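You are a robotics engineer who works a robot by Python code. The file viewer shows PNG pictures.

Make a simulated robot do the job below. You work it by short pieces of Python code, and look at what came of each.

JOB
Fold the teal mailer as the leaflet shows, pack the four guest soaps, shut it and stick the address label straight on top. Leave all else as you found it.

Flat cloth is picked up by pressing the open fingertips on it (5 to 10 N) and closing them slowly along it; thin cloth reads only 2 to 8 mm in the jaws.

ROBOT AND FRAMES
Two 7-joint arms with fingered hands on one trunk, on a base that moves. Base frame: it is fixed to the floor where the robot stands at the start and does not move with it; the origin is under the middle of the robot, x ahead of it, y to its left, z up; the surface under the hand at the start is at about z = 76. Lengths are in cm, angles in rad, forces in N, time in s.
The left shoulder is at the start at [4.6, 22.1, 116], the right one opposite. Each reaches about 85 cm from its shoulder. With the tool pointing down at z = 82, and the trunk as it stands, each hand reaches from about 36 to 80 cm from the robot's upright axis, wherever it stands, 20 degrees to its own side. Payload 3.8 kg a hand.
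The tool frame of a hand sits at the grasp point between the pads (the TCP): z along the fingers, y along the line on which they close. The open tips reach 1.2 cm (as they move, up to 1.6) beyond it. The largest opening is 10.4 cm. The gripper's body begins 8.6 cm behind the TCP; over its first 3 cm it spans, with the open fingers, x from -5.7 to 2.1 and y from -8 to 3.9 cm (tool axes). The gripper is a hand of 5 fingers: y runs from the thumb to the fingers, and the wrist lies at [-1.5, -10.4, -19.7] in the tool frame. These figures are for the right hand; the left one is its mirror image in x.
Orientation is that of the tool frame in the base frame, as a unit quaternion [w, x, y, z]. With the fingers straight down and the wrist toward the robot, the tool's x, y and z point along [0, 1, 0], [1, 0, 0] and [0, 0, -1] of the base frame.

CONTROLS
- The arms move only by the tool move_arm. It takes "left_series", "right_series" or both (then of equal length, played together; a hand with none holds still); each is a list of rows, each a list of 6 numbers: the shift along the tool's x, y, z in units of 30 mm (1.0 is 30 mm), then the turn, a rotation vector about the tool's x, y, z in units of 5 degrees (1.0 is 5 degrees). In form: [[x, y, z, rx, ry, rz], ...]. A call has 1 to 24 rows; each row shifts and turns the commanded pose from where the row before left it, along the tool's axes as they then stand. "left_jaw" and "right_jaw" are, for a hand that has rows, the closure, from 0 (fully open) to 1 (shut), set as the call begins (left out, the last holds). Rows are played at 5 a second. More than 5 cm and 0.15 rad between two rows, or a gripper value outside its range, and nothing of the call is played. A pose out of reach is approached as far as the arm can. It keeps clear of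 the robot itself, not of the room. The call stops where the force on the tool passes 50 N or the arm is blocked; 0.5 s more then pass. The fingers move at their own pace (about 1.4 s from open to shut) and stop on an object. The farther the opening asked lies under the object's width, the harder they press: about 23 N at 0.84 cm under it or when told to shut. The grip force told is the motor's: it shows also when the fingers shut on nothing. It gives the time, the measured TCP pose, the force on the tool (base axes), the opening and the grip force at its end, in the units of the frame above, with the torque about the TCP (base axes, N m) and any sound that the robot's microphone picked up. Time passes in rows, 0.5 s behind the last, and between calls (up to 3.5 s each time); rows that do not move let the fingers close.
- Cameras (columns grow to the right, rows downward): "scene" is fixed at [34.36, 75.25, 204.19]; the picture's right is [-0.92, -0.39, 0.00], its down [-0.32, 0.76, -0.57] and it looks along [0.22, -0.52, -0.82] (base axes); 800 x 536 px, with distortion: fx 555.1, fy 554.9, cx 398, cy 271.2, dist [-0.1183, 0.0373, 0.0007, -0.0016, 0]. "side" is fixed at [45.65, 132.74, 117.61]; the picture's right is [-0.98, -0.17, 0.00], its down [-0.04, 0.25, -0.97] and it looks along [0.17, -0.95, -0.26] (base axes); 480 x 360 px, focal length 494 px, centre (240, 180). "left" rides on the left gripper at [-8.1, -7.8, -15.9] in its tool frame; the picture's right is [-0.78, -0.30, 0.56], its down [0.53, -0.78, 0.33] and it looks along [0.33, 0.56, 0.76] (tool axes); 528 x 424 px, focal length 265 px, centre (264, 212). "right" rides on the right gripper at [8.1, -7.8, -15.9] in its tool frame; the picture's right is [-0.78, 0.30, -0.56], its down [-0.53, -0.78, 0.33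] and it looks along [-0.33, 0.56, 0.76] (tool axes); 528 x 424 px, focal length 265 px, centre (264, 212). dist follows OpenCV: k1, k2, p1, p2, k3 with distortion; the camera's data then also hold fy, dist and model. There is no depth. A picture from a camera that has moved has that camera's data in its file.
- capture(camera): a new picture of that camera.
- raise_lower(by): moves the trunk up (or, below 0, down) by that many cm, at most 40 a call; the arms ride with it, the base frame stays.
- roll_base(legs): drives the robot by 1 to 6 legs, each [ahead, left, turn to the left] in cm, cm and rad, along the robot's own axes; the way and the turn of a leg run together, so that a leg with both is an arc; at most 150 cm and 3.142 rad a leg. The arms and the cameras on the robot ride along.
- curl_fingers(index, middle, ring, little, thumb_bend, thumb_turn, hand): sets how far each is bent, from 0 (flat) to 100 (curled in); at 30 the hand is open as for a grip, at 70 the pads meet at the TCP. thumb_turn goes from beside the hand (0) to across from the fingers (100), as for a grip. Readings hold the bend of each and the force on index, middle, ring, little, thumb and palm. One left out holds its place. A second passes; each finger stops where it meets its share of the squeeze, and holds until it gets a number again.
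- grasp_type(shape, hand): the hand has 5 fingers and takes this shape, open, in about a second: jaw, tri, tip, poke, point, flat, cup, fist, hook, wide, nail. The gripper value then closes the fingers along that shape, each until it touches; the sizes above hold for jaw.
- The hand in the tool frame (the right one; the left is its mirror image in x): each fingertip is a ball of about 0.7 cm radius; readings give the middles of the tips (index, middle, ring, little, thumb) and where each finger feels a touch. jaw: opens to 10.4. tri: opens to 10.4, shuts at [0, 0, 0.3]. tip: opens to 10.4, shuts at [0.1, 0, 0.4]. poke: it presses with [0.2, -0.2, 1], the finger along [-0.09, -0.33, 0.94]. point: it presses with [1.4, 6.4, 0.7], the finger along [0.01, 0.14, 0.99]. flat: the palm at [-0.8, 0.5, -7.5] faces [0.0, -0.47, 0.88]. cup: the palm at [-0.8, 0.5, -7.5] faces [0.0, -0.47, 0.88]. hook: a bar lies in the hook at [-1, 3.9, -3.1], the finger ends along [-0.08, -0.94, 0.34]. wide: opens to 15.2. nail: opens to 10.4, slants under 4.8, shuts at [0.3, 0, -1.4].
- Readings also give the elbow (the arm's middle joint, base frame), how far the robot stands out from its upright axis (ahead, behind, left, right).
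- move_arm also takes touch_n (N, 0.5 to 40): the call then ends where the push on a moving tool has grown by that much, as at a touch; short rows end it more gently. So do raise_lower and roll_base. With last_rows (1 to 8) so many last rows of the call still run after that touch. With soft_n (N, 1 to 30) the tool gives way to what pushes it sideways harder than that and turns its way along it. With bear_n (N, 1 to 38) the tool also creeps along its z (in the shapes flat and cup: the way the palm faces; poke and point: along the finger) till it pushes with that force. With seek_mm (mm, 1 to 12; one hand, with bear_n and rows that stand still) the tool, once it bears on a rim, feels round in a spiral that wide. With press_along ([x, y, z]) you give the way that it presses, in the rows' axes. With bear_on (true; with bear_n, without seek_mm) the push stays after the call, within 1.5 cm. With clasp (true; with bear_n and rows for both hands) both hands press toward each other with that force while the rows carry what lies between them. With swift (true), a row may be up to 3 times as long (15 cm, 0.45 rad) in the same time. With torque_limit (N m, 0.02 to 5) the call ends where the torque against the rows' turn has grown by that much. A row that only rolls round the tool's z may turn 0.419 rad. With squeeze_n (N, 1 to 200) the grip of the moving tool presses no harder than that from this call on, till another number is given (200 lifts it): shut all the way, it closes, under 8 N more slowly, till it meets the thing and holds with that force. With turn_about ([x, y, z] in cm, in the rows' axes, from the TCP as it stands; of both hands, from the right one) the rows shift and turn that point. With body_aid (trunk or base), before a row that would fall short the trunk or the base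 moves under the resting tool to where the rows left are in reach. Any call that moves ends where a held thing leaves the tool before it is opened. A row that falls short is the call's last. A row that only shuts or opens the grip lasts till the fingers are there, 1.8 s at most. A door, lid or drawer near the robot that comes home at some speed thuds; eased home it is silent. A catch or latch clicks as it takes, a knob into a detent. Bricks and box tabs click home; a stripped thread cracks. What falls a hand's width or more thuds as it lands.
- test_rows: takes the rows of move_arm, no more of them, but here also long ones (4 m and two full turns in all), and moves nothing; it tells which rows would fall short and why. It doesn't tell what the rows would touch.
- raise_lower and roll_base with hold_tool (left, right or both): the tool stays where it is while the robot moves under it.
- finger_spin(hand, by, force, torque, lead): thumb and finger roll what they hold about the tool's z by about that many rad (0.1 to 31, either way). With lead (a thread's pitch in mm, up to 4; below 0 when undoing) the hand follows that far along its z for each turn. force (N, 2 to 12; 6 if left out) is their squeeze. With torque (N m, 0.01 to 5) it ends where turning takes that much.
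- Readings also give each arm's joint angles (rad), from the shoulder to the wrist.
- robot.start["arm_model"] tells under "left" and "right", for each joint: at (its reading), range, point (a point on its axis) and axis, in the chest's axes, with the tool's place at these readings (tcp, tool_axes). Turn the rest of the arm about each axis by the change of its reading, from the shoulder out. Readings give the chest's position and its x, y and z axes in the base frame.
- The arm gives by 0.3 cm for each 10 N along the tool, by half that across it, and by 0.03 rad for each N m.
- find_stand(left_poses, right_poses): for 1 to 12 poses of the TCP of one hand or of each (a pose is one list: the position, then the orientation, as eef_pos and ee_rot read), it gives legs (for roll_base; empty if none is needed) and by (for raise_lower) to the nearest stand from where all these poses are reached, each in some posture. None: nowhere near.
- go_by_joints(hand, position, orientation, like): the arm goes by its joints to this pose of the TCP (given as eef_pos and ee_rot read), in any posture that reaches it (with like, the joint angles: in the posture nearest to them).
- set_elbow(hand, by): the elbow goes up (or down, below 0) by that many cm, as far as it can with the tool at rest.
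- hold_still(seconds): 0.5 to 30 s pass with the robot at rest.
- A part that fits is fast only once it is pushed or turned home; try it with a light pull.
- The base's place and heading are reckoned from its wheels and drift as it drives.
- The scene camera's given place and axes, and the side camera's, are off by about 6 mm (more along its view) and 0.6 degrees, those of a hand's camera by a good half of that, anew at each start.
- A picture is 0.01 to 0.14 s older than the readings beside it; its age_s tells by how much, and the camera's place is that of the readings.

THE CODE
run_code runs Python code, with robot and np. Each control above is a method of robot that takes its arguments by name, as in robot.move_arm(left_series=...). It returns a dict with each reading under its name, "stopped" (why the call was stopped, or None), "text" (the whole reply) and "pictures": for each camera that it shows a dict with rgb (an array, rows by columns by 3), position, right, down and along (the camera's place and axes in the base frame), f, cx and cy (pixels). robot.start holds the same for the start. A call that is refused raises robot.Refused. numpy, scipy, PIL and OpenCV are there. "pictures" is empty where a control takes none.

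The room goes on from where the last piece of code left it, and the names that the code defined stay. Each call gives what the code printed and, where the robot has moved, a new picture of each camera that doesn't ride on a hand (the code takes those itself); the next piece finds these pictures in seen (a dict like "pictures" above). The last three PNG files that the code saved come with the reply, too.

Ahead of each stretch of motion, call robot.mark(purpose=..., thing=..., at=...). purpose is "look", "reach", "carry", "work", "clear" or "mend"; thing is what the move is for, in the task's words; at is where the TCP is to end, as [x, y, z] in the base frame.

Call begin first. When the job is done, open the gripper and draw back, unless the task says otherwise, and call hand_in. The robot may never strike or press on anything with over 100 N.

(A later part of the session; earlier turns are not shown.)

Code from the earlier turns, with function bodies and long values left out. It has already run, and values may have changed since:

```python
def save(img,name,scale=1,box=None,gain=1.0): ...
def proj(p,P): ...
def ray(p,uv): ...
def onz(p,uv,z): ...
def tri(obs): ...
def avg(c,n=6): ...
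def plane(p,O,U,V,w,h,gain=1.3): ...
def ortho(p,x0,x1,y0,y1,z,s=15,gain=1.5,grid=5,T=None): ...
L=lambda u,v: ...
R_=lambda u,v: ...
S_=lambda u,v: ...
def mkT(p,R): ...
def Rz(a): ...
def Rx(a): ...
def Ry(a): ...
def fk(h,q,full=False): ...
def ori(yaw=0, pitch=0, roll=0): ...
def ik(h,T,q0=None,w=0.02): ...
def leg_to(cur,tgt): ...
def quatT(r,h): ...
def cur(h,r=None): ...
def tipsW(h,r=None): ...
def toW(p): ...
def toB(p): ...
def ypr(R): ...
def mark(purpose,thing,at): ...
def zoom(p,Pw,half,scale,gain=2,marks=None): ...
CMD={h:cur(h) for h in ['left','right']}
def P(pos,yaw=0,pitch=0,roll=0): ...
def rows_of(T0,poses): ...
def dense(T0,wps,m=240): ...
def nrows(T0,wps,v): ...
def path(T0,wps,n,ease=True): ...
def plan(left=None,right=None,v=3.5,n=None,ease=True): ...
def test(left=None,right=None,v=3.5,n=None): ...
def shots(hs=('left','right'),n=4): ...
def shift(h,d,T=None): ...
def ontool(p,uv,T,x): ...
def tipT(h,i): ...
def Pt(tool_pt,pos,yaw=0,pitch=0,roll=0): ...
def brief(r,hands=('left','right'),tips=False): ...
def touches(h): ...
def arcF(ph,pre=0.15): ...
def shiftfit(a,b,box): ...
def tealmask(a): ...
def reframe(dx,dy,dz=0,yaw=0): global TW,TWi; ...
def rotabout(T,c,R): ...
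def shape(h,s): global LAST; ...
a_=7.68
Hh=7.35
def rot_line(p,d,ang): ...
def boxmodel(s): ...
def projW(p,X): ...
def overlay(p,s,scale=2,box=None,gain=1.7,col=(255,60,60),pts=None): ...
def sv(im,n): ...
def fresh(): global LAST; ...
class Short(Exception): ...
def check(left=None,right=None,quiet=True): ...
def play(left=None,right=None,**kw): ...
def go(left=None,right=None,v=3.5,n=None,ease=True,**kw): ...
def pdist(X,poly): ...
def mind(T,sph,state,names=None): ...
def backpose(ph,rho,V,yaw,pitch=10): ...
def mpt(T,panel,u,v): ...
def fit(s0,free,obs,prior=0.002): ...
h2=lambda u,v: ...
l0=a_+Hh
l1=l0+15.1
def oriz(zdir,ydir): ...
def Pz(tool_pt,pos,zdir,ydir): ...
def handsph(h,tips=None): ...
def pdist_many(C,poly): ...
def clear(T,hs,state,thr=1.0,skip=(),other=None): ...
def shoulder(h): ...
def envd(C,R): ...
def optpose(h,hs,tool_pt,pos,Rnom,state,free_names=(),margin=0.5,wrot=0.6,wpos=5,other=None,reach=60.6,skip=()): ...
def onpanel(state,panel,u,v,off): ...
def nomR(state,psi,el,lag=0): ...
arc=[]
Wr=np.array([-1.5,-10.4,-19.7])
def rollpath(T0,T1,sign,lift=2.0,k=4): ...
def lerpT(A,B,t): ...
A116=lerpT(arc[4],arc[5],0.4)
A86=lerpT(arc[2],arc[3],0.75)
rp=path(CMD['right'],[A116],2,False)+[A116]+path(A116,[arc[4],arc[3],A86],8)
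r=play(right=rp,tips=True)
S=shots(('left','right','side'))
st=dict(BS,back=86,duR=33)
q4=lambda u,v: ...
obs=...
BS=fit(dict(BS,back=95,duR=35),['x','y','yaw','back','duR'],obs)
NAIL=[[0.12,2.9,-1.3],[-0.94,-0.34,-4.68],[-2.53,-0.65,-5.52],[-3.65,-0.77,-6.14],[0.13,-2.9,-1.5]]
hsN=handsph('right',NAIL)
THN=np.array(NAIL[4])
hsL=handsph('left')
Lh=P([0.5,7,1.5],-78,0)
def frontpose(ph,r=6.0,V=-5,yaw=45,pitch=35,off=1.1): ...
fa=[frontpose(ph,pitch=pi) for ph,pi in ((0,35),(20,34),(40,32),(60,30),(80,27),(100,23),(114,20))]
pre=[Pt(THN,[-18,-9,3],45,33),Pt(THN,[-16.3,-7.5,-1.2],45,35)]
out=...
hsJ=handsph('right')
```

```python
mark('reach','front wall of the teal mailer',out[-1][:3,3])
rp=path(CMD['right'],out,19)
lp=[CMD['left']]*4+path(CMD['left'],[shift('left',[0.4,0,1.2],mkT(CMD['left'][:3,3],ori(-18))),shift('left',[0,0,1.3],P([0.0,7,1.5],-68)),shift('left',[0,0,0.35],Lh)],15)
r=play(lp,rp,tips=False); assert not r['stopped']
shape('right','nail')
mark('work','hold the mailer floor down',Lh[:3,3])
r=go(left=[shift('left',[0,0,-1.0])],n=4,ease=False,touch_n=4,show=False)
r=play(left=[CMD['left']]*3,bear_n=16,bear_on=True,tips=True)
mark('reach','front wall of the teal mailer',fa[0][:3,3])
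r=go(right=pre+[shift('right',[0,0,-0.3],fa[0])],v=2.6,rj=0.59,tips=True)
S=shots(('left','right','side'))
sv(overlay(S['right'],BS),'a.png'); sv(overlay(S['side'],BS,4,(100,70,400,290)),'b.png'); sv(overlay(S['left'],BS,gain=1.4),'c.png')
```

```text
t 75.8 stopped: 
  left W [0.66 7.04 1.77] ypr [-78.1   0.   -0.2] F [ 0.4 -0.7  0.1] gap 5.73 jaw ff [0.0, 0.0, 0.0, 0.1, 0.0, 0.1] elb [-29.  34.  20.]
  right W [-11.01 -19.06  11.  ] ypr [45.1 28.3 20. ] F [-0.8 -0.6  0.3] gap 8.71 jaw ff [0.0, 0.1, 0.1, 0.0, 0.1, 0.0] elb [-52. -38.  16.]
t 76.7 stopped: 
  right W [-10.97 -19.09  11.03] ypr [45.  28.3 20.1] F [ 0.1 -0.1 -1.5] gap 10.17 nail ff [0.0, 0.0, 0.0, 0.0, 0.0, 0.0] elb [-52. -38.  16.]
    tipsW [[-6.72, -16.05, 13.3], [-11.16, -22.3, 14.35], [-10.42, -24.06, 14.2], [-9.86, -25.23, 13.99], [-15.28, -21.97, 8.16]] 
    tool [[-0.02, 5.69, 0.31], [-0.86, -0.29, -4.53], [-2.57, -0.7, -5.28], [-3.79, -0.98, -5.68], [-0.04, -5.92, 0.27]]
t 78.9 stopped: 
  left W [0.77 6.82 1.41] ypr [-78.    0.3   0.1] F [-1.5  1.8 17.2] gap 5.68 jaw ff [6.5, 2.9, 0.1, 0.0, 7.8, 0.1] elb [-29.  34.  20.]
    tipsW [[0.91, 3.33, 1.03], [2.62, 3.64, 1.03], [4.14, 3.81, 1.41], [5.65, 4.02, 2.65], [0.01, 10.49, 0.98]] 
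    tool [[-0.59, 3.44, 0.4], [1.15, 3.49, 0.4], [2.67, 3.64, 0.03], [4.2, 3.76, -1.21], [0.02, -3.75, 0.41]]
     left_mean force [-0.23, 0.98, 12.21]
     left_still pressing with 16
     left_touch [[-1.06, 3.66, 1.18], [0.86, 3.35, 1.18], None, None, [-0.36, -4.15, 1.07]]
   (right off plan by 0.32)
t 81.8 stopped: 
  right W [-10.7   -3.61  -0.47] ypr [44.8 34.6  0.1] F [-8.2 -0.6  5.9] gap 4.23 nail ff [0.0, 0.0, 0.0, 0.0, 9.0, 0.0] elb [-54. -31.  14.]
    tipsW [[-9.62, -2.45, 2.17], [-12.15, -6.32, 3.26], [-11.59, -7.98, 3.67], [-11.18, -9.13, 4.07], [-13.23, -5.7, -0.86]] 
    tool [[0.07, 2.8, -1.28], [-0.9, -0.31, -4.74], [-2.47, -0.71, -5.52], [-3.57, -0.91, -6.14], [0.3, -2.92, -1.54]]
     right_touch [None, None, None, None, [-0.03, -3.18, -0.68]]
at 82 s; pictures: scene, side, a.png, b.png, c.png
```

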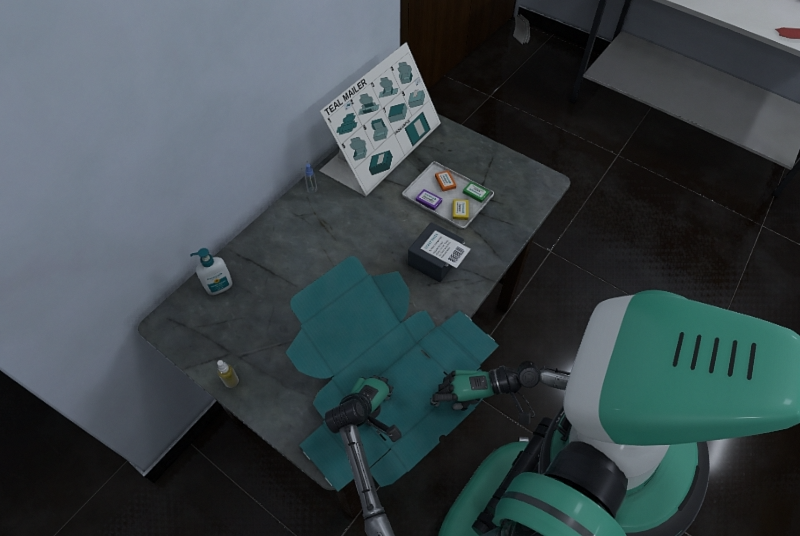

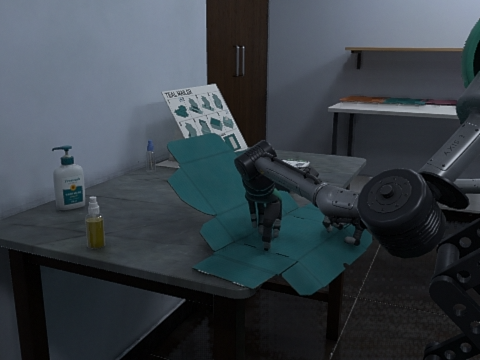

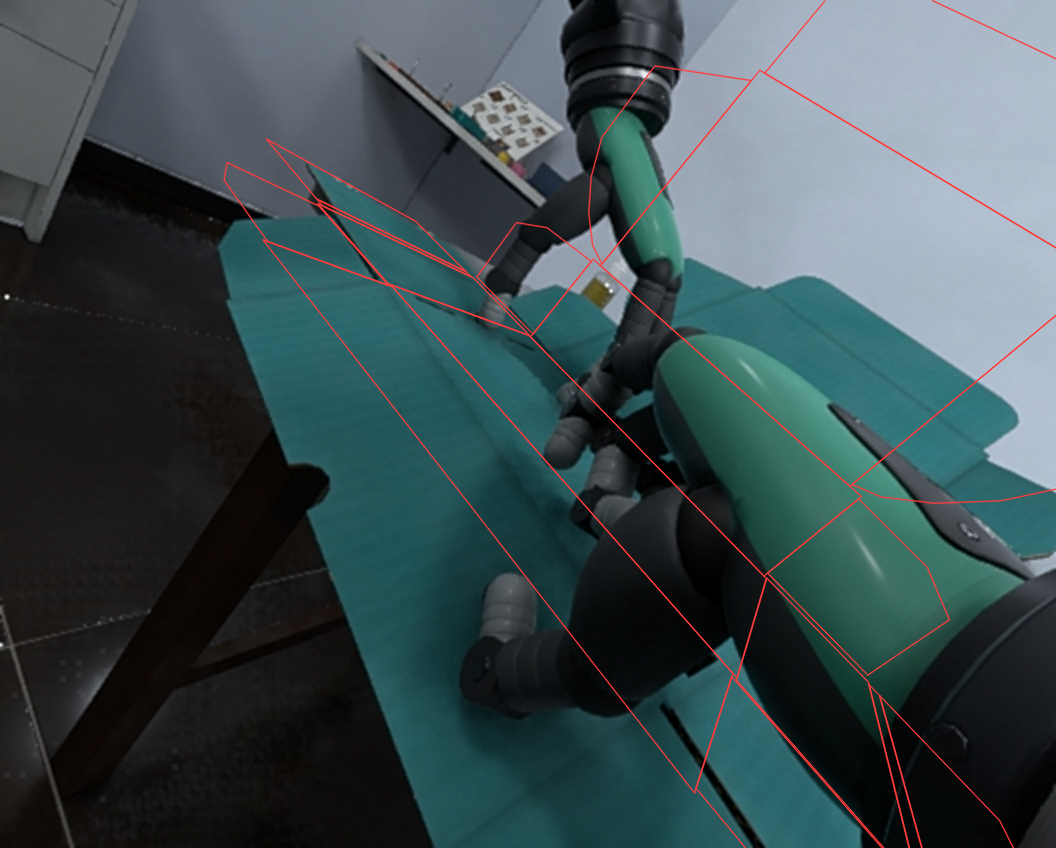

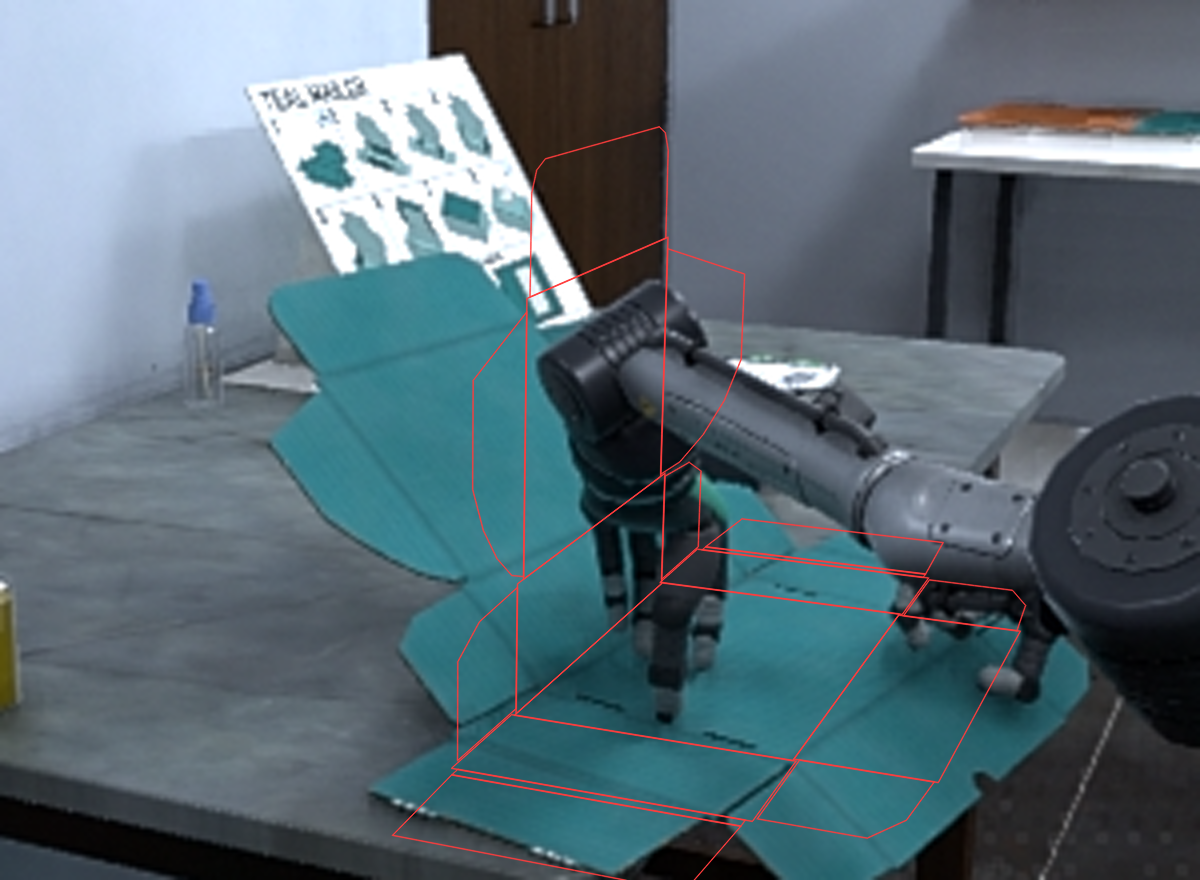

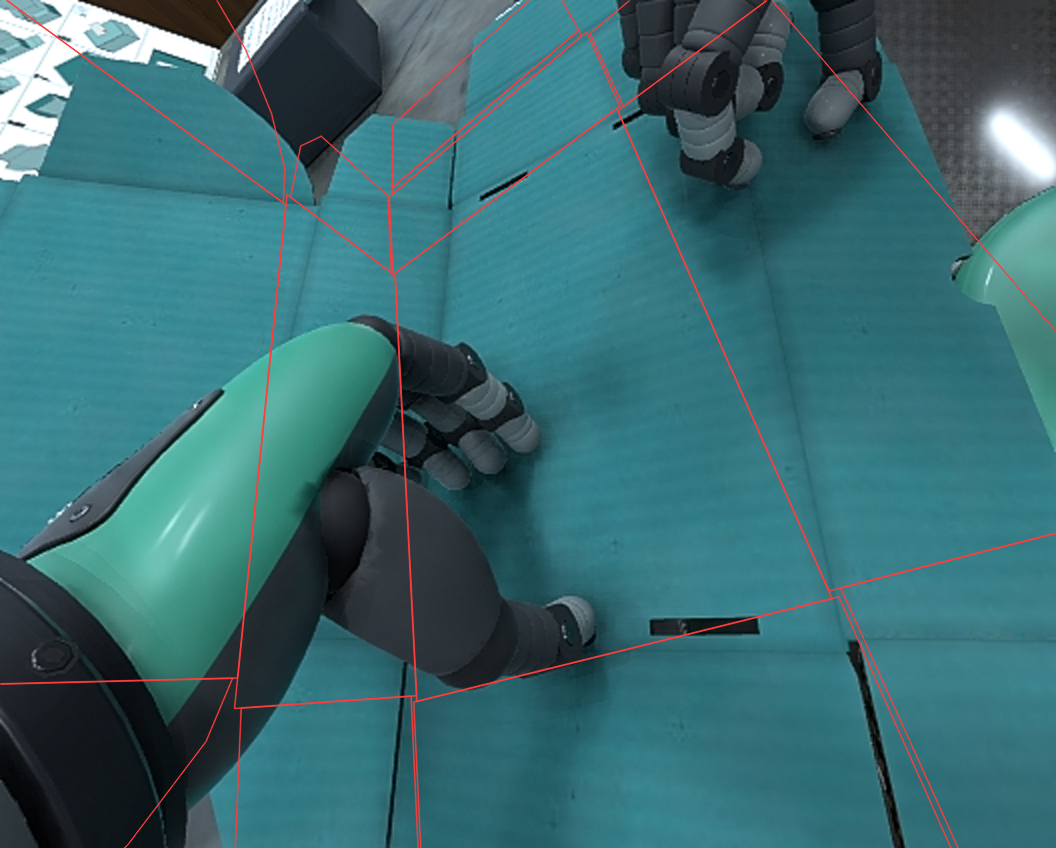

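```python
obs=[(S['left'],('floor',-a_-.15,11.6),h2(853,643)),(S['left'],('floor',-4.1,11.15),h2(704,626)),(S['left'],('floor',4.1,-11.15),h2(504,186)),(S['left'],('floor',a_+.15,-11.6),h2(451,207)),(S['left'],('lid',l0+.1,-10.75),h2(315,204)),
(S['left'],('duR',l0+14.4,-10.75),h2(38,178)),(S['left'],('duR',l0+12.2,-17.2),h2(83,57)),(S['right'],('front',-a_-Hh+1.0,0),h2(329,490)),(S['right'],('lid',l1,10.75),h2(760,288)),(S['right'],('lid',l1,-10.75),h2(985,455))]
B2=fit(dict(BS,yaw=-10,back=50,front=-20),['x','y','yaw','back','lid','duR','front'],obs)
mark('mend','front wall of the teal mailer',[-13,-6,5])
CMD['right']=cur('right')
r=go(right=[shift('right',[-1.5,-0.7,2.5]),shift('right',[-5,-2,4])],v=2.0); brief(r,('left',))
S=shots(('left','right','side'))
B2['front']=0
sv(overlay(S['right'],B2),'a.png'); sv(overlay(S['side'],B2,4,(100,70,400,290)),'b.png'); sv(overlay(S['left'],B2,gain=1.4),'c.png')
```

```text
{'x': -1.82, 'y': -0.38, 'yaw': -9.42, 'back': 44.6, 'lid': -4.53, 'duR': 28.66, 'front': -45.25} res [0.5 0.3 1.9 2.7 2.2 1.8 0.7 2.2 1.1 1.1]
t 83.8 stopped: 
  right W [-15.49  -5.57   3.41] ypr [45. 35. -0.] F [-0.1 -0.2  0.2] gap 4.19 nail ff [0.0, 0.1, 0.1, 0.1, 0.1, 0.0] elb [-58. -35.  17.]
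t 83.8 stopped: 
  left W [0.81 7.05 1.6 ] ypr [-77.6   0.4   0.4] F [-0.3  2.5 16.1] gap 5.68 jaw ff [0.3, 8.4, 0.0, 0.0, 7.4, 0.0] elb [-29.  34.  20.]
     left_still pressing with 16
     left_touch [None, [0.76, 3.57, 1.24], None, None, [-0.37, -4.0, 1.23]]
at 84 s; pictures: scene, side, a.png, b.png, c.png
```

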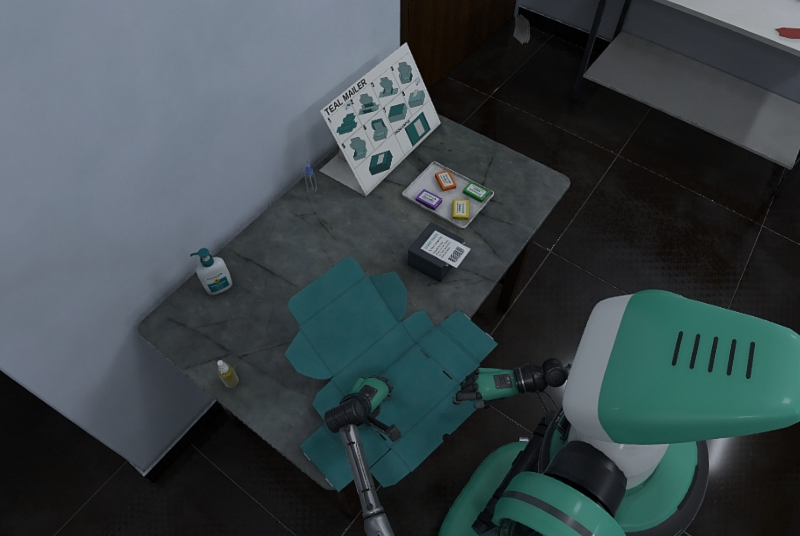

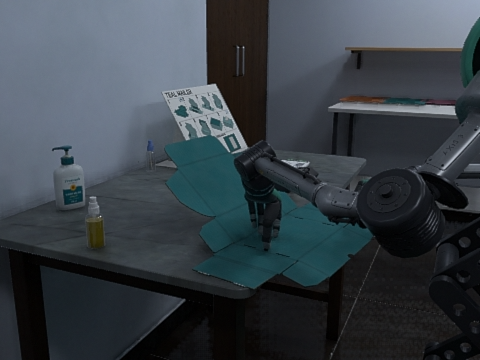

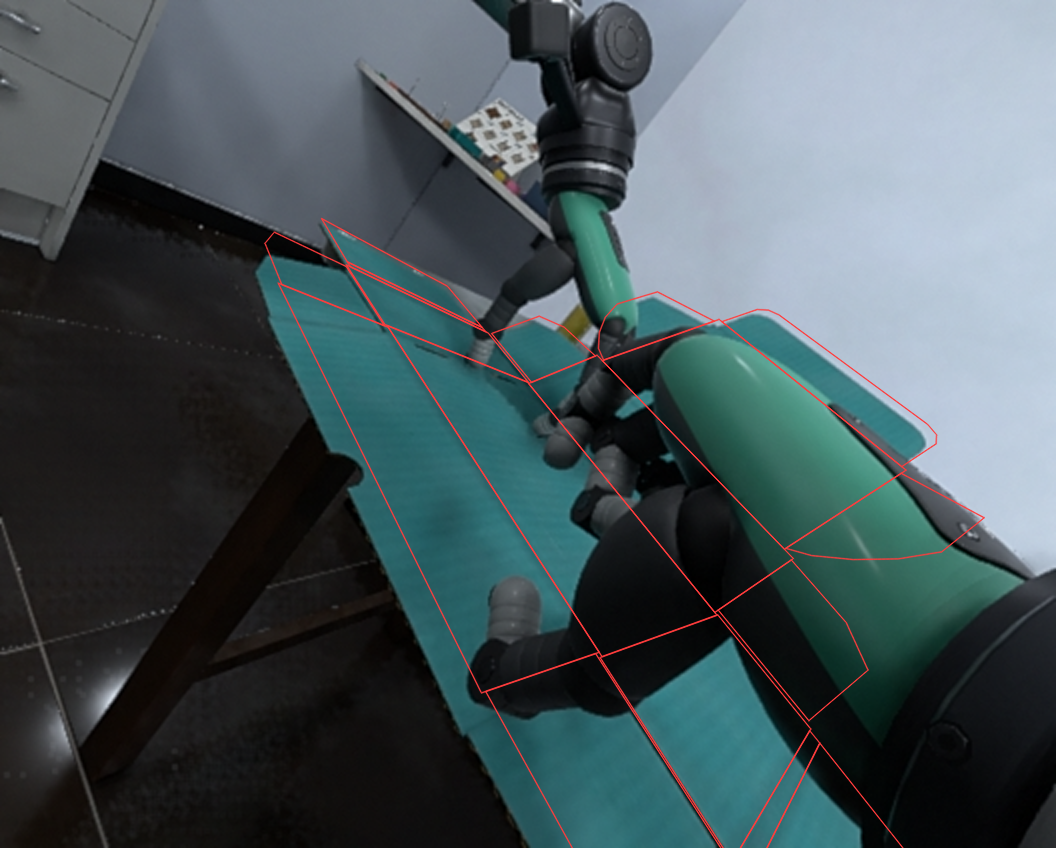

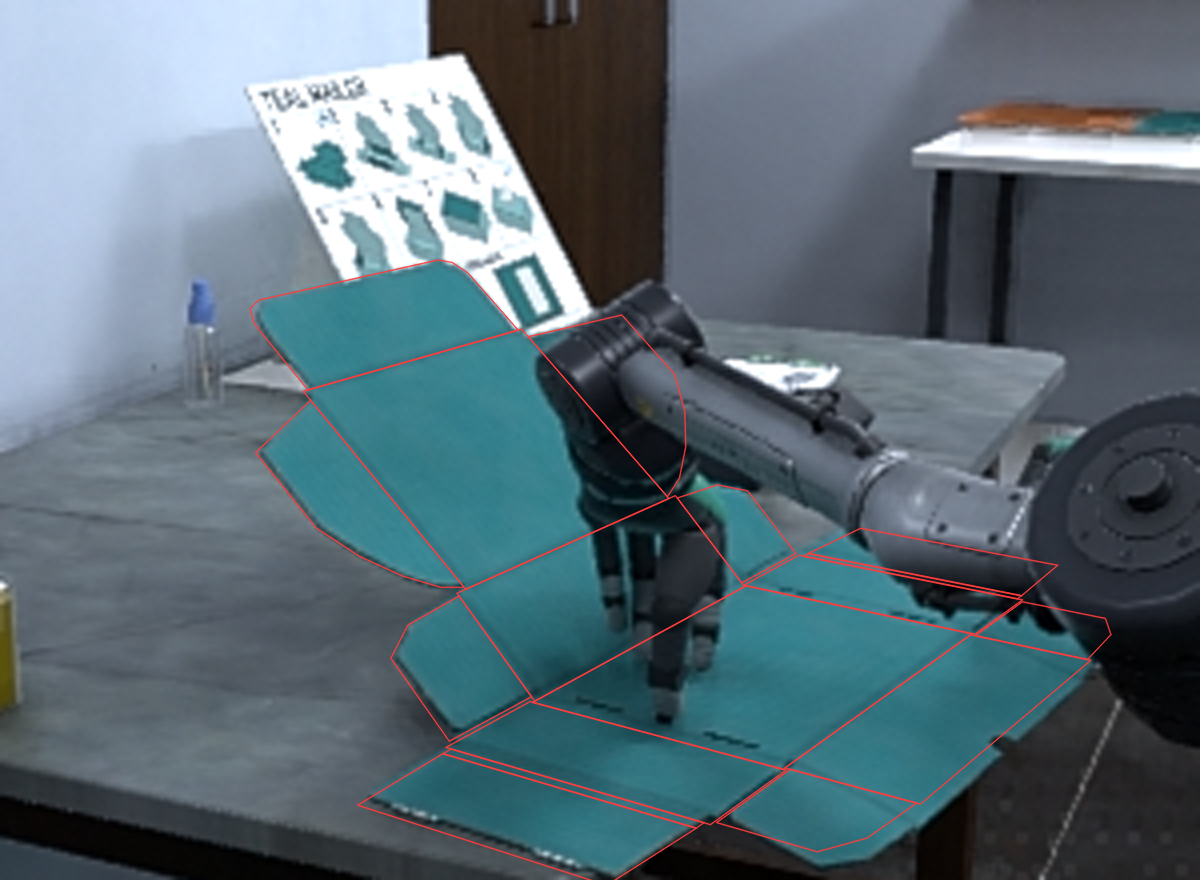

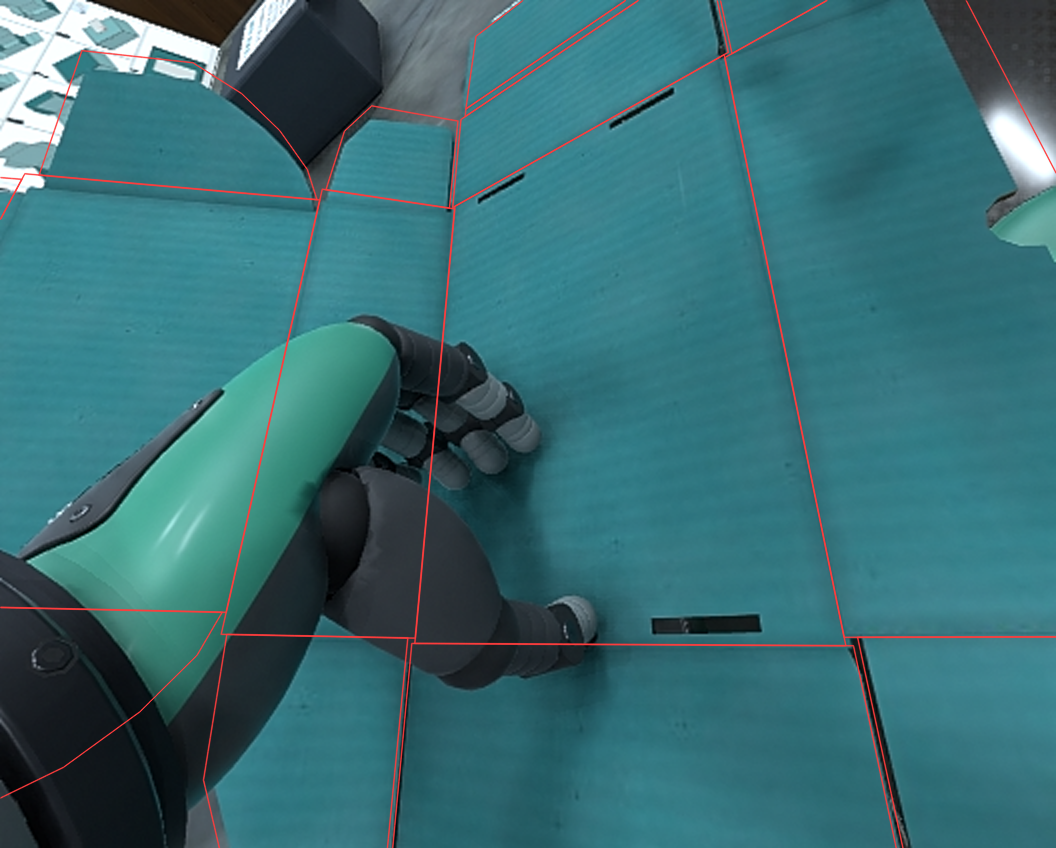

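```python
obs=[(S['left'],('floor',-a_-.15,11.6),h2(855,641)),(S['left'],('floor',-4.1,11.15),h2(706,624)),(S['left'],('floor',4.1,-11.15),h2(501,188)),(S['left'],('floor',-4.1,-11.15),h2(642,108)),(S['left'],('floor',a_+.15,-11.6),h2(450,210)),(S['left'],('lid',l0+.1,-10.75),h2(317,209)),
(S['left'],('duR',l0+14.4,-10.75),h2(45,190)),(S['left'],('duR',l0+12.2,-17.2),h2(83,72)),(S['right'],('front',-a_-Hh+1.0,0),h2(363,474)),(S['left'],('front',-a_-Hh+1.0,0),h2(987,216)),(S['right'],('front',-a_-Hh,-11.55),h2(467,737)),(S['right'],('floor',-a_-.15,-11.6),h2(600,658)),(S['right'],('lid',l1,10.75),h2(716,322))]
BS=fit(dict(B2,front=-12),['x','y','yaw','back','lid','duR','front'],obs)
hsN=handsph('right'); THN=tipT('right',4); hsL=handsph('left'); CMD['right']=cur('right')
def frontpose(ph,yaw,pitch,r=5.9,V=-5,off=1.1): return Pt(THN,onpanel(dict(BS,front=ph),'front',-a_-r,V,-off),yaw,pitch)
sch=((-14,58,35),(10,56,35),(35,52,33),(60,46,30),(85,38,26),(110,30,20),(135,22,14),(160,15,10))
fa=[frontpose(*x) for x in sch]
for x,T in zip(sch,fa): print(x,clear(T,hsN,dict(BS,front=x[0]),1.0,other=(cur('left'),hsL)),(T@np.r_[Wr,1])[:3].round(0),(T@np.r_[THN,1])[:3].round(1))
pre=[Pt(THN,onpanel(BS,'front',-a_-9.3,-7.5,2.0),54,35),Pt(THN,onpanel(BS,'front',-a_-9.0,-7.5,-1.5),58,35),Pt(THN,onpanel(BS,'front',-a_-6.0,-5,-1.5),58,35)]
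print([clear(T,hsN,BS,1.0) for T in path(CMD['right'],pre,8)])
check(right=pre+fa,quiet=False)
```

```text
{'x': -1.76, 'y': -0.5, 'yaw': -8.36, 'back': 41.5, 'lid': -2.47, 'duR': 28.27, 'front': -13.95} res [6.3 4.  0.5 0.6 1.  0.5 0.9 0.8 3.8 2.7 2.2 2.6 0.9]
(-14, 58, 35) {'front': 't5 -0.8'} [-23. -18.   9.] [-15.5  -3.5  -2.1]
(10, 56, 35) {'front': 't5 -0.3'} [-24. -18.  11.] [-16.   -3.5   0.3]
(35, 52, 33) {'front': 't10 0.2'} [-24. -17.  14.] [-15.5  -3.5   2.9]
(60, 46, 30) {'front': 't10 0.2'} [-24. -16.  17.] [-13.9  -3.8   4.9]
(85, 38, 26) {'front': 't10 0.2'} [-22. -14.  19.] [-11.7  -4.1   6.2]
(110, 30, 20) {'front': 't10 0.2'} [-20. -13.  21.] [-9.1 -4.5  6.3]
(135, 22, 14) {'front': 't10 0.2'} [-17. -11.  21.] [-6.7 -4.8  5.3]
(160, 15, 10) {'front': 't10 0.2'} [-15.  -9.  20.] [-5.  -5.1  3.4]
[{}, {}, {}, {}, {'front': 'i10 0.5'}, {'front': 'i10 0.0', 'feR': 't4 0.9'}, {'front': 't5 -0.3', 'feR': 't4 0.6'}, {'front': 't5 -0.9', 'feR': 't4 0.8'}]
every row is in reach
at 84 s; pictures: scene, side
```

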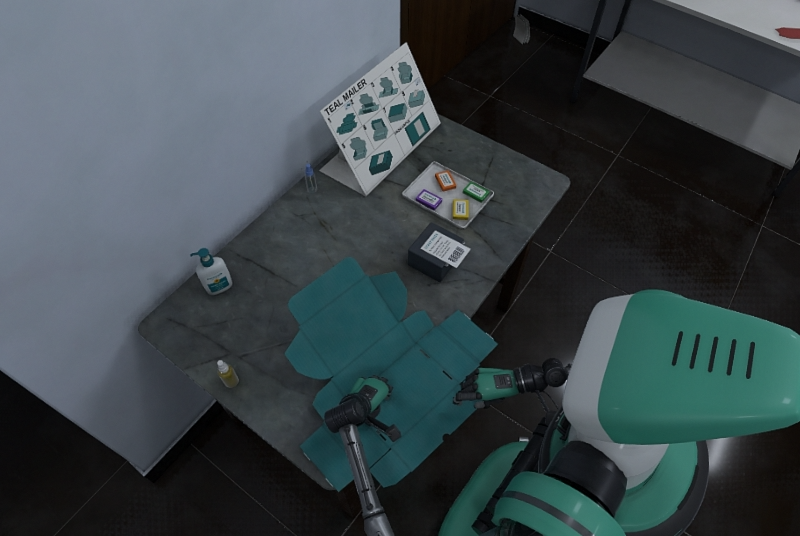

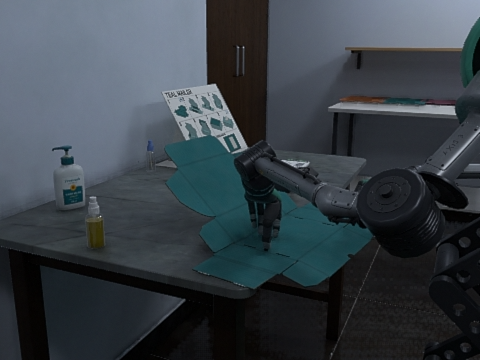

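```python
for yw,pi,rr_ in ((45,42,6.4),(38,45,6.2),(30,45,6.0)):
    pre=[Pt(THN,onpanel(BS,'front',-a_-9.0,-7,2.0),yw,pi-4),Pt(THN,onpanel(BS,'front',-a_-8.7,-6.6,-1.2),yw,pi),Pt(THN,onpanel(BS,'front',-a_-rr_,-5,-1.3),yw,pi)]
    print(yw,pi,[clear(T,hsN,BS,0.6) for T in path(CMD['right'],pre,8)[3:]],(pre[1]@np.r_[Wr,1])[:3].round(0))
    print(check(right=pre))
```

```text
45 42 [{}, {}, {'front': 't10 0.6'}, {'front': 't10 0.5'}, {'front': 't7 0.3'}] [-30. -18.   6.]
True
38 45 [{}, {}, {'front': 't10 0.6'}, {'front': 't10 0.5'}, {'front': 't7 0.4'}] [-32. -17.   5.]
True
30 45 [{}, {}, {}, {'front': 't10 0.5'}, {'front': 't7 0.4'}] [-33. -15.   5.]
right hand would fall short: row 2 (row 2: the arm would meet the robot's body; short by 0.9 cm and 0.017 rad; another posture of the arm reaches the last pose; with body_aid the robot looks for a place from which the rows are in reach)
False
at 84 s; pictures: scene, side
```

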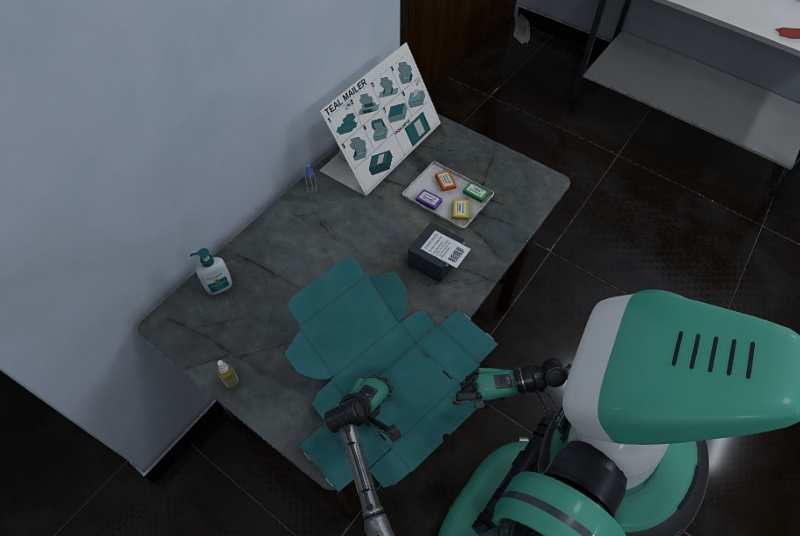

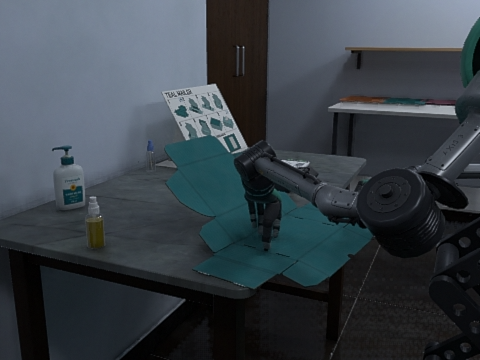

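```python
yw,pi,rr_=42,43,6.2
pre=[Pt(THN,onpanel(BS,'front',-a_-9.0,-7,2.0),yw,pi-4),Pt(THN,onpanel(BS,'front',-a_-8.7,-6.6,-1.35),yw,pi),Pt(THN,onpanel(BS,'front',-a_-rr_,-5,-1.45),yw,pi)]
mark('reach','front wall of the teal mailer',pre[-1][:3,3])
r=go(right=pre,v=1.8); assert max(r['right_finger forces'])<1.5
fa=[frontpose(*x) for x in ((0,42,41,6.1),(18,42,38,6.0),(35,41,35,5.9))]
mark('work','fold up the front wall',fa[-1][:3,3])
r=go(right=fa,v=1.5,tips=True); brief(r,('left',))
S=shots(('left','right'))
st=dict(BS,front=35)
sv(overlay(S['right'],st),'a.png'); sv(overlay(S['left'],st,gain=1.4),'c.png')
```

```text
t 85.8 stopped: 
  right W [-13.42  -1.55  -1.67] ypr [41.8 42.8  0.1] F [-3.5 -0.5 -0.2] gap 4.19 nail ff [0.0, 0.0, 0.0, 0.0, 3.0, 0.0] elb [-51. -38.  15.]
     right_touch [None, None, None, None, [-0.79, -4.26, -4.03]]
Traceback (most recent call last):
  File "code49", line 5, in <module>
    r=go(right=pre,v=1.8); assert max(r['right_finger forces'])<1.5
                                  ^^^^^^^^^^^^^^^^^^^^^^^^^^^^^^^^^
AssertionError
at 86 s; pictures: scene, side
```

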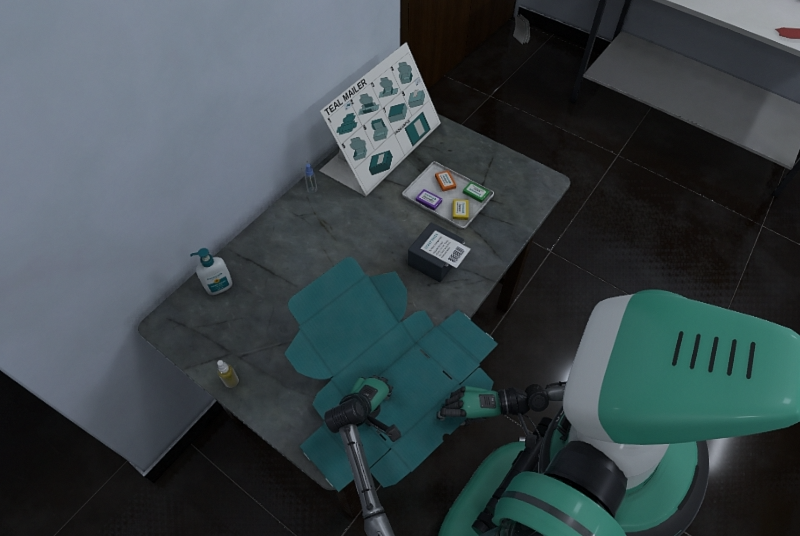

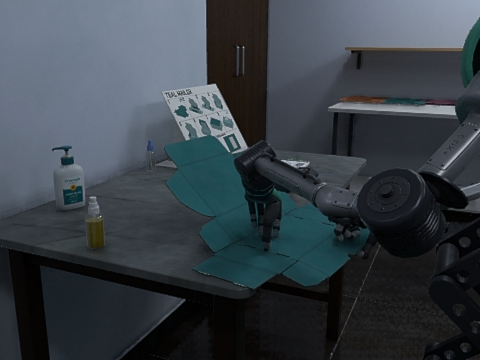

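```python
fa=[frontpose(*x) for x in ((-10,42,43,6.45),(4,42,41,6.4),(20,42,38,6.2),(35,41,35,6.0))]
mark('work','fold up the front wall',fa[-1][:3,3])
r=go(right=fa,v=1.3,tips=True); brief(r,('left',))
S=shots(('left','right'))
st=dict(BS,front=35)
sv(overlay(S['right'],st),'a.png'); sv(overlay(S['left'],st,gain=1.4),'c.png')
```

```text
t 87.4 stopped: 
  right W [-13.03  -1.56   3.23] ypr [40.8 35.3  0.1] F [-1.8 -1.3 -4.7] gap 4.28 nail ff [0.0, 0.0, 0.1, 0.0, 5.1, 0.0] elb [-57. -28.  15.]
    tipsW [[-11.9, -0.5, 5.89], [-14.7, -4.2, 6.92], [-14.26, -5.9, 7.32], [-13.93, -7.07, 7.71], [-15.63, -3.59, 2.7]] 
    tool [[0.07, 2.8, -1.28], [-0.9, -0.31, -4.74], [-2.47, -0.71, -5.52], [-3.57, -0.91, -6.14], [0.16, -3.0, -1.47]]
     right_touch [None, None, None, None, [-0.15, -2.57, -1.82]]
t 87.4 stopped: 
  left W [0.85 7.01 1.64] ypr [-77.6   0.5   0.2] F [ 1.   1.6 16.5] gap 5.76 jaw ff [1.8, 7.2, 0.1, 0.1, 7.2, 0.0] elb [-29.  34.  20.]
     left_still pressing with 16
     left_touch [[-0.95, 3.8, 1.22], [0.8, 3.51, 1.22], None, None, [-0.43, -4.06, 1.19]]
at 87 s; pictures: scene, side, a.png, c.png
```

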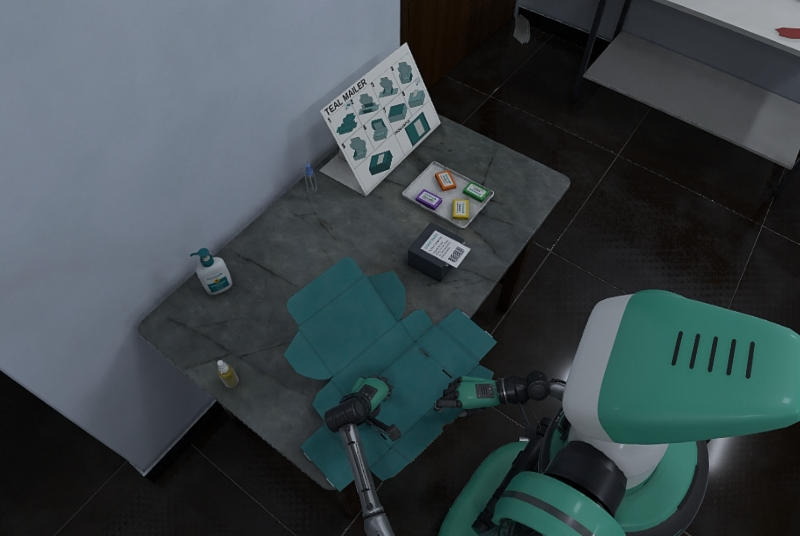

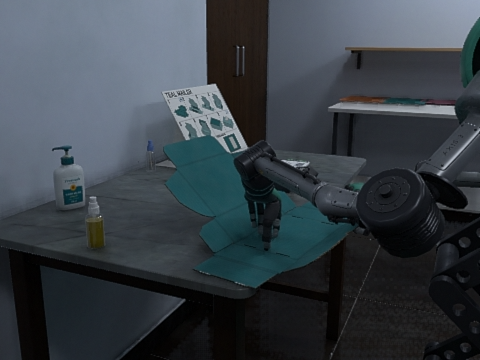

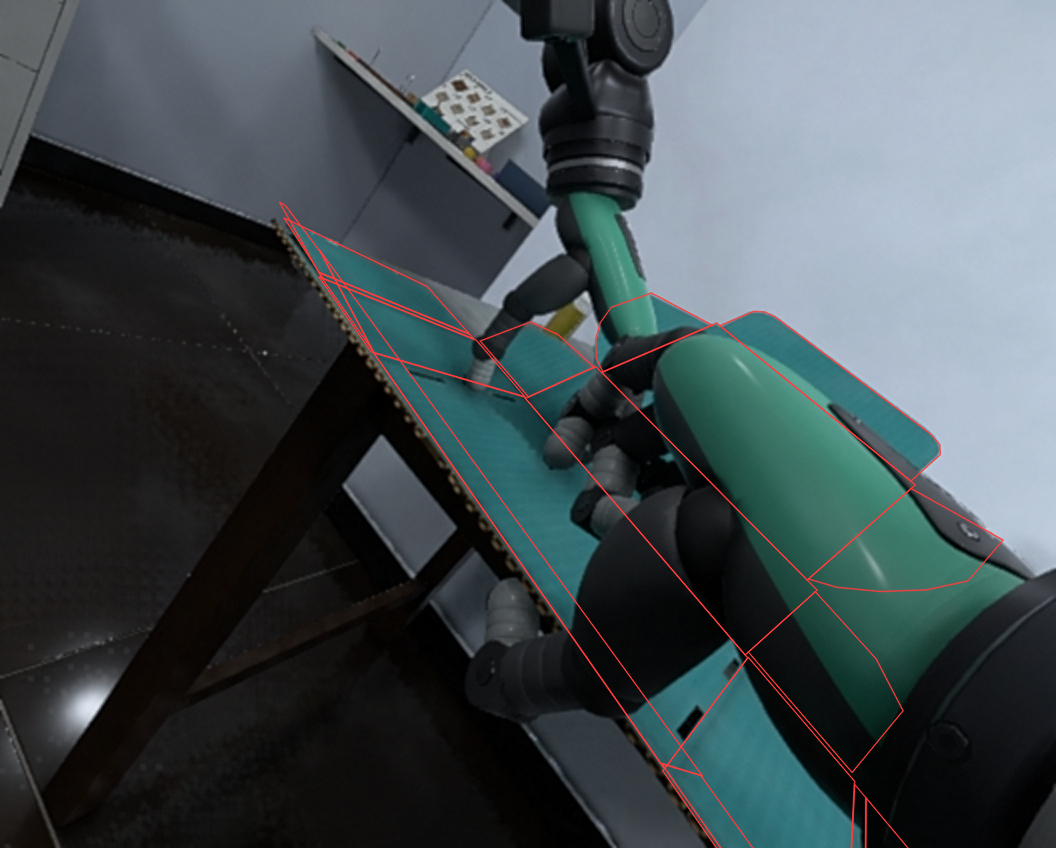

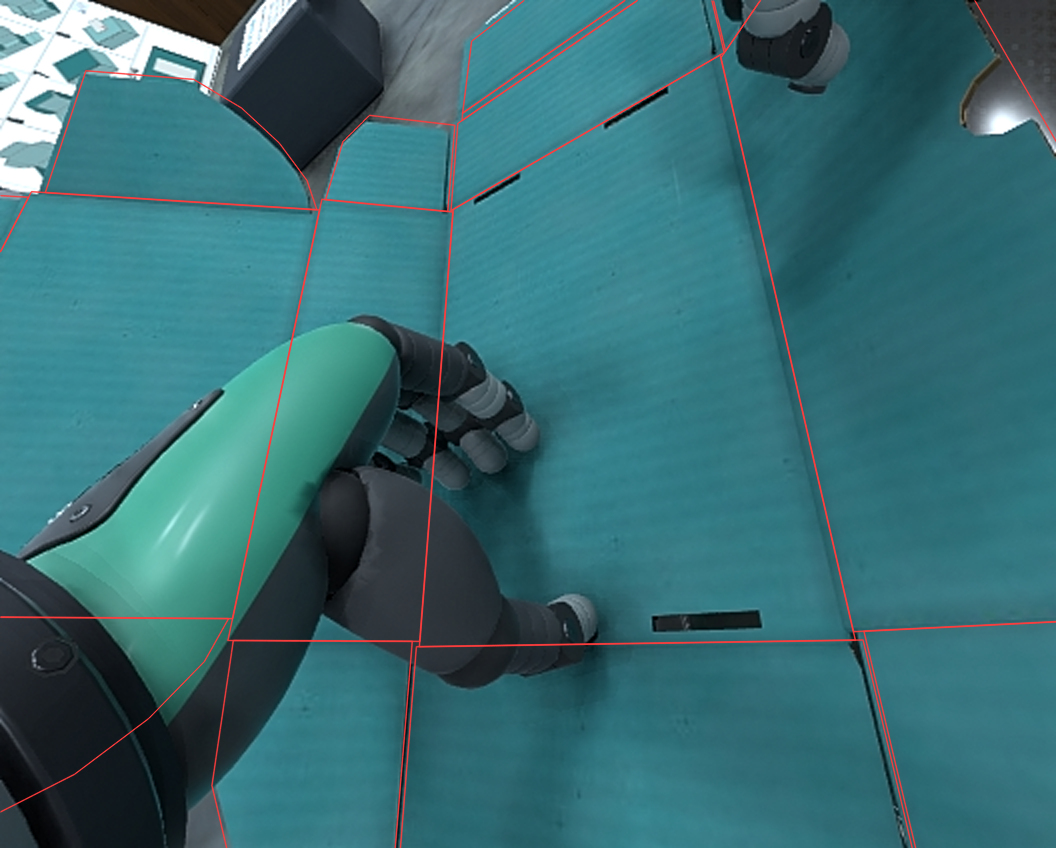

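```python
sch=((60,38,31),(85,33,26),(110,27,20),(135,20,14),(150,16,11),(162,14,9))
fa=[frontpose(*x,r=5.9,V=-4.3,off=1.0) for x in sch]
print([clear(T,hsN,dict(BS,front=x[0]),0.8,other=(cur('left'),hsL)) for x,T in zip(sch,fa)])
mark('work','fold up the front wall',fa[-1][:3,3])
r=go(right=fa,v=1.7,tips=True); brief(r,('left',))
S=shots(('left','right'))
st=dict(BS,front=160)
sv(overlay(S['right'],st),'a.png'); sv(overlay(S['left'],st,gain=1.4),'c.png')
r=robot.hold_still(seconds=2); LAST=r; brief(r,('right',))
```

```text
[{'front': 't10 0.1'}, {'front': 't10 0.1'}, {'front': 't10 0.1'}, {'front': 't10 0.1'}, {'front': 't10 0.1'}, {'front': 't10 0.1'}]
   (right off plan by 1.10)
t 91.9 stopped: 
  right W [-1.81 -3.54  3.22] ypr [13.8  9.2  0.4] F [-11.1   1.6  20.1] gap 4.25 nail ff [0.0, 0.0, 0.1, 0.0, 23.0, 0.0] elb [-36. -31.  12.]
    tipsW [[0.66, -2.87, 4.93], [-2.62, -4.69, 7.84], [-2.75, -6.34, 8.54], [-2.77, -7.49, 9.11], [-4.94, -3.94, 4.23]] 
    tool [[0.07, 2.8, -1.28], [-0.9, -0.31, -4.74], [-2.47, -0.71, -5.52], [-3.57, -0.91, -6.14], [0.36, -2.94, -1.49]]
     right_touch [None, None, None, None, [-0.04, -2.37, -0.73]]
t 91.9 stopped: 
  left W [0.6  6.92 1.44] ypr [-77.7   0.4   0.6] F [ 3.6 -1.9 14.6] gap 5.6 jaw ff [0.0, 5.3, 0.0, 0.0, 9.5, 0.0] elb [-29.  34.  20.]
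     left_still pressing with 16
     left_touch [None, [0.77, 3.36, 1.2], None, None, [-0.2, -4.05, 1.16]]
t 93.9 stopped: 
  right W [-1.81 -3.53  3.21] ypr [13.8  9.2  0.4] F [-11.8   2.   19.3] gap 4.25 nail ff [0.0, 0.0, 0.0, 0.0, 22.2, 0.0] elb [-36. -31.  12.]
     right_mean force [-9.71, 5.21, 20.05]
     right_touch [None, None, None, None, [-0.11, -2.42, -0.67]]
at 94 s; pictures: scene, side, a.png, c.png
```

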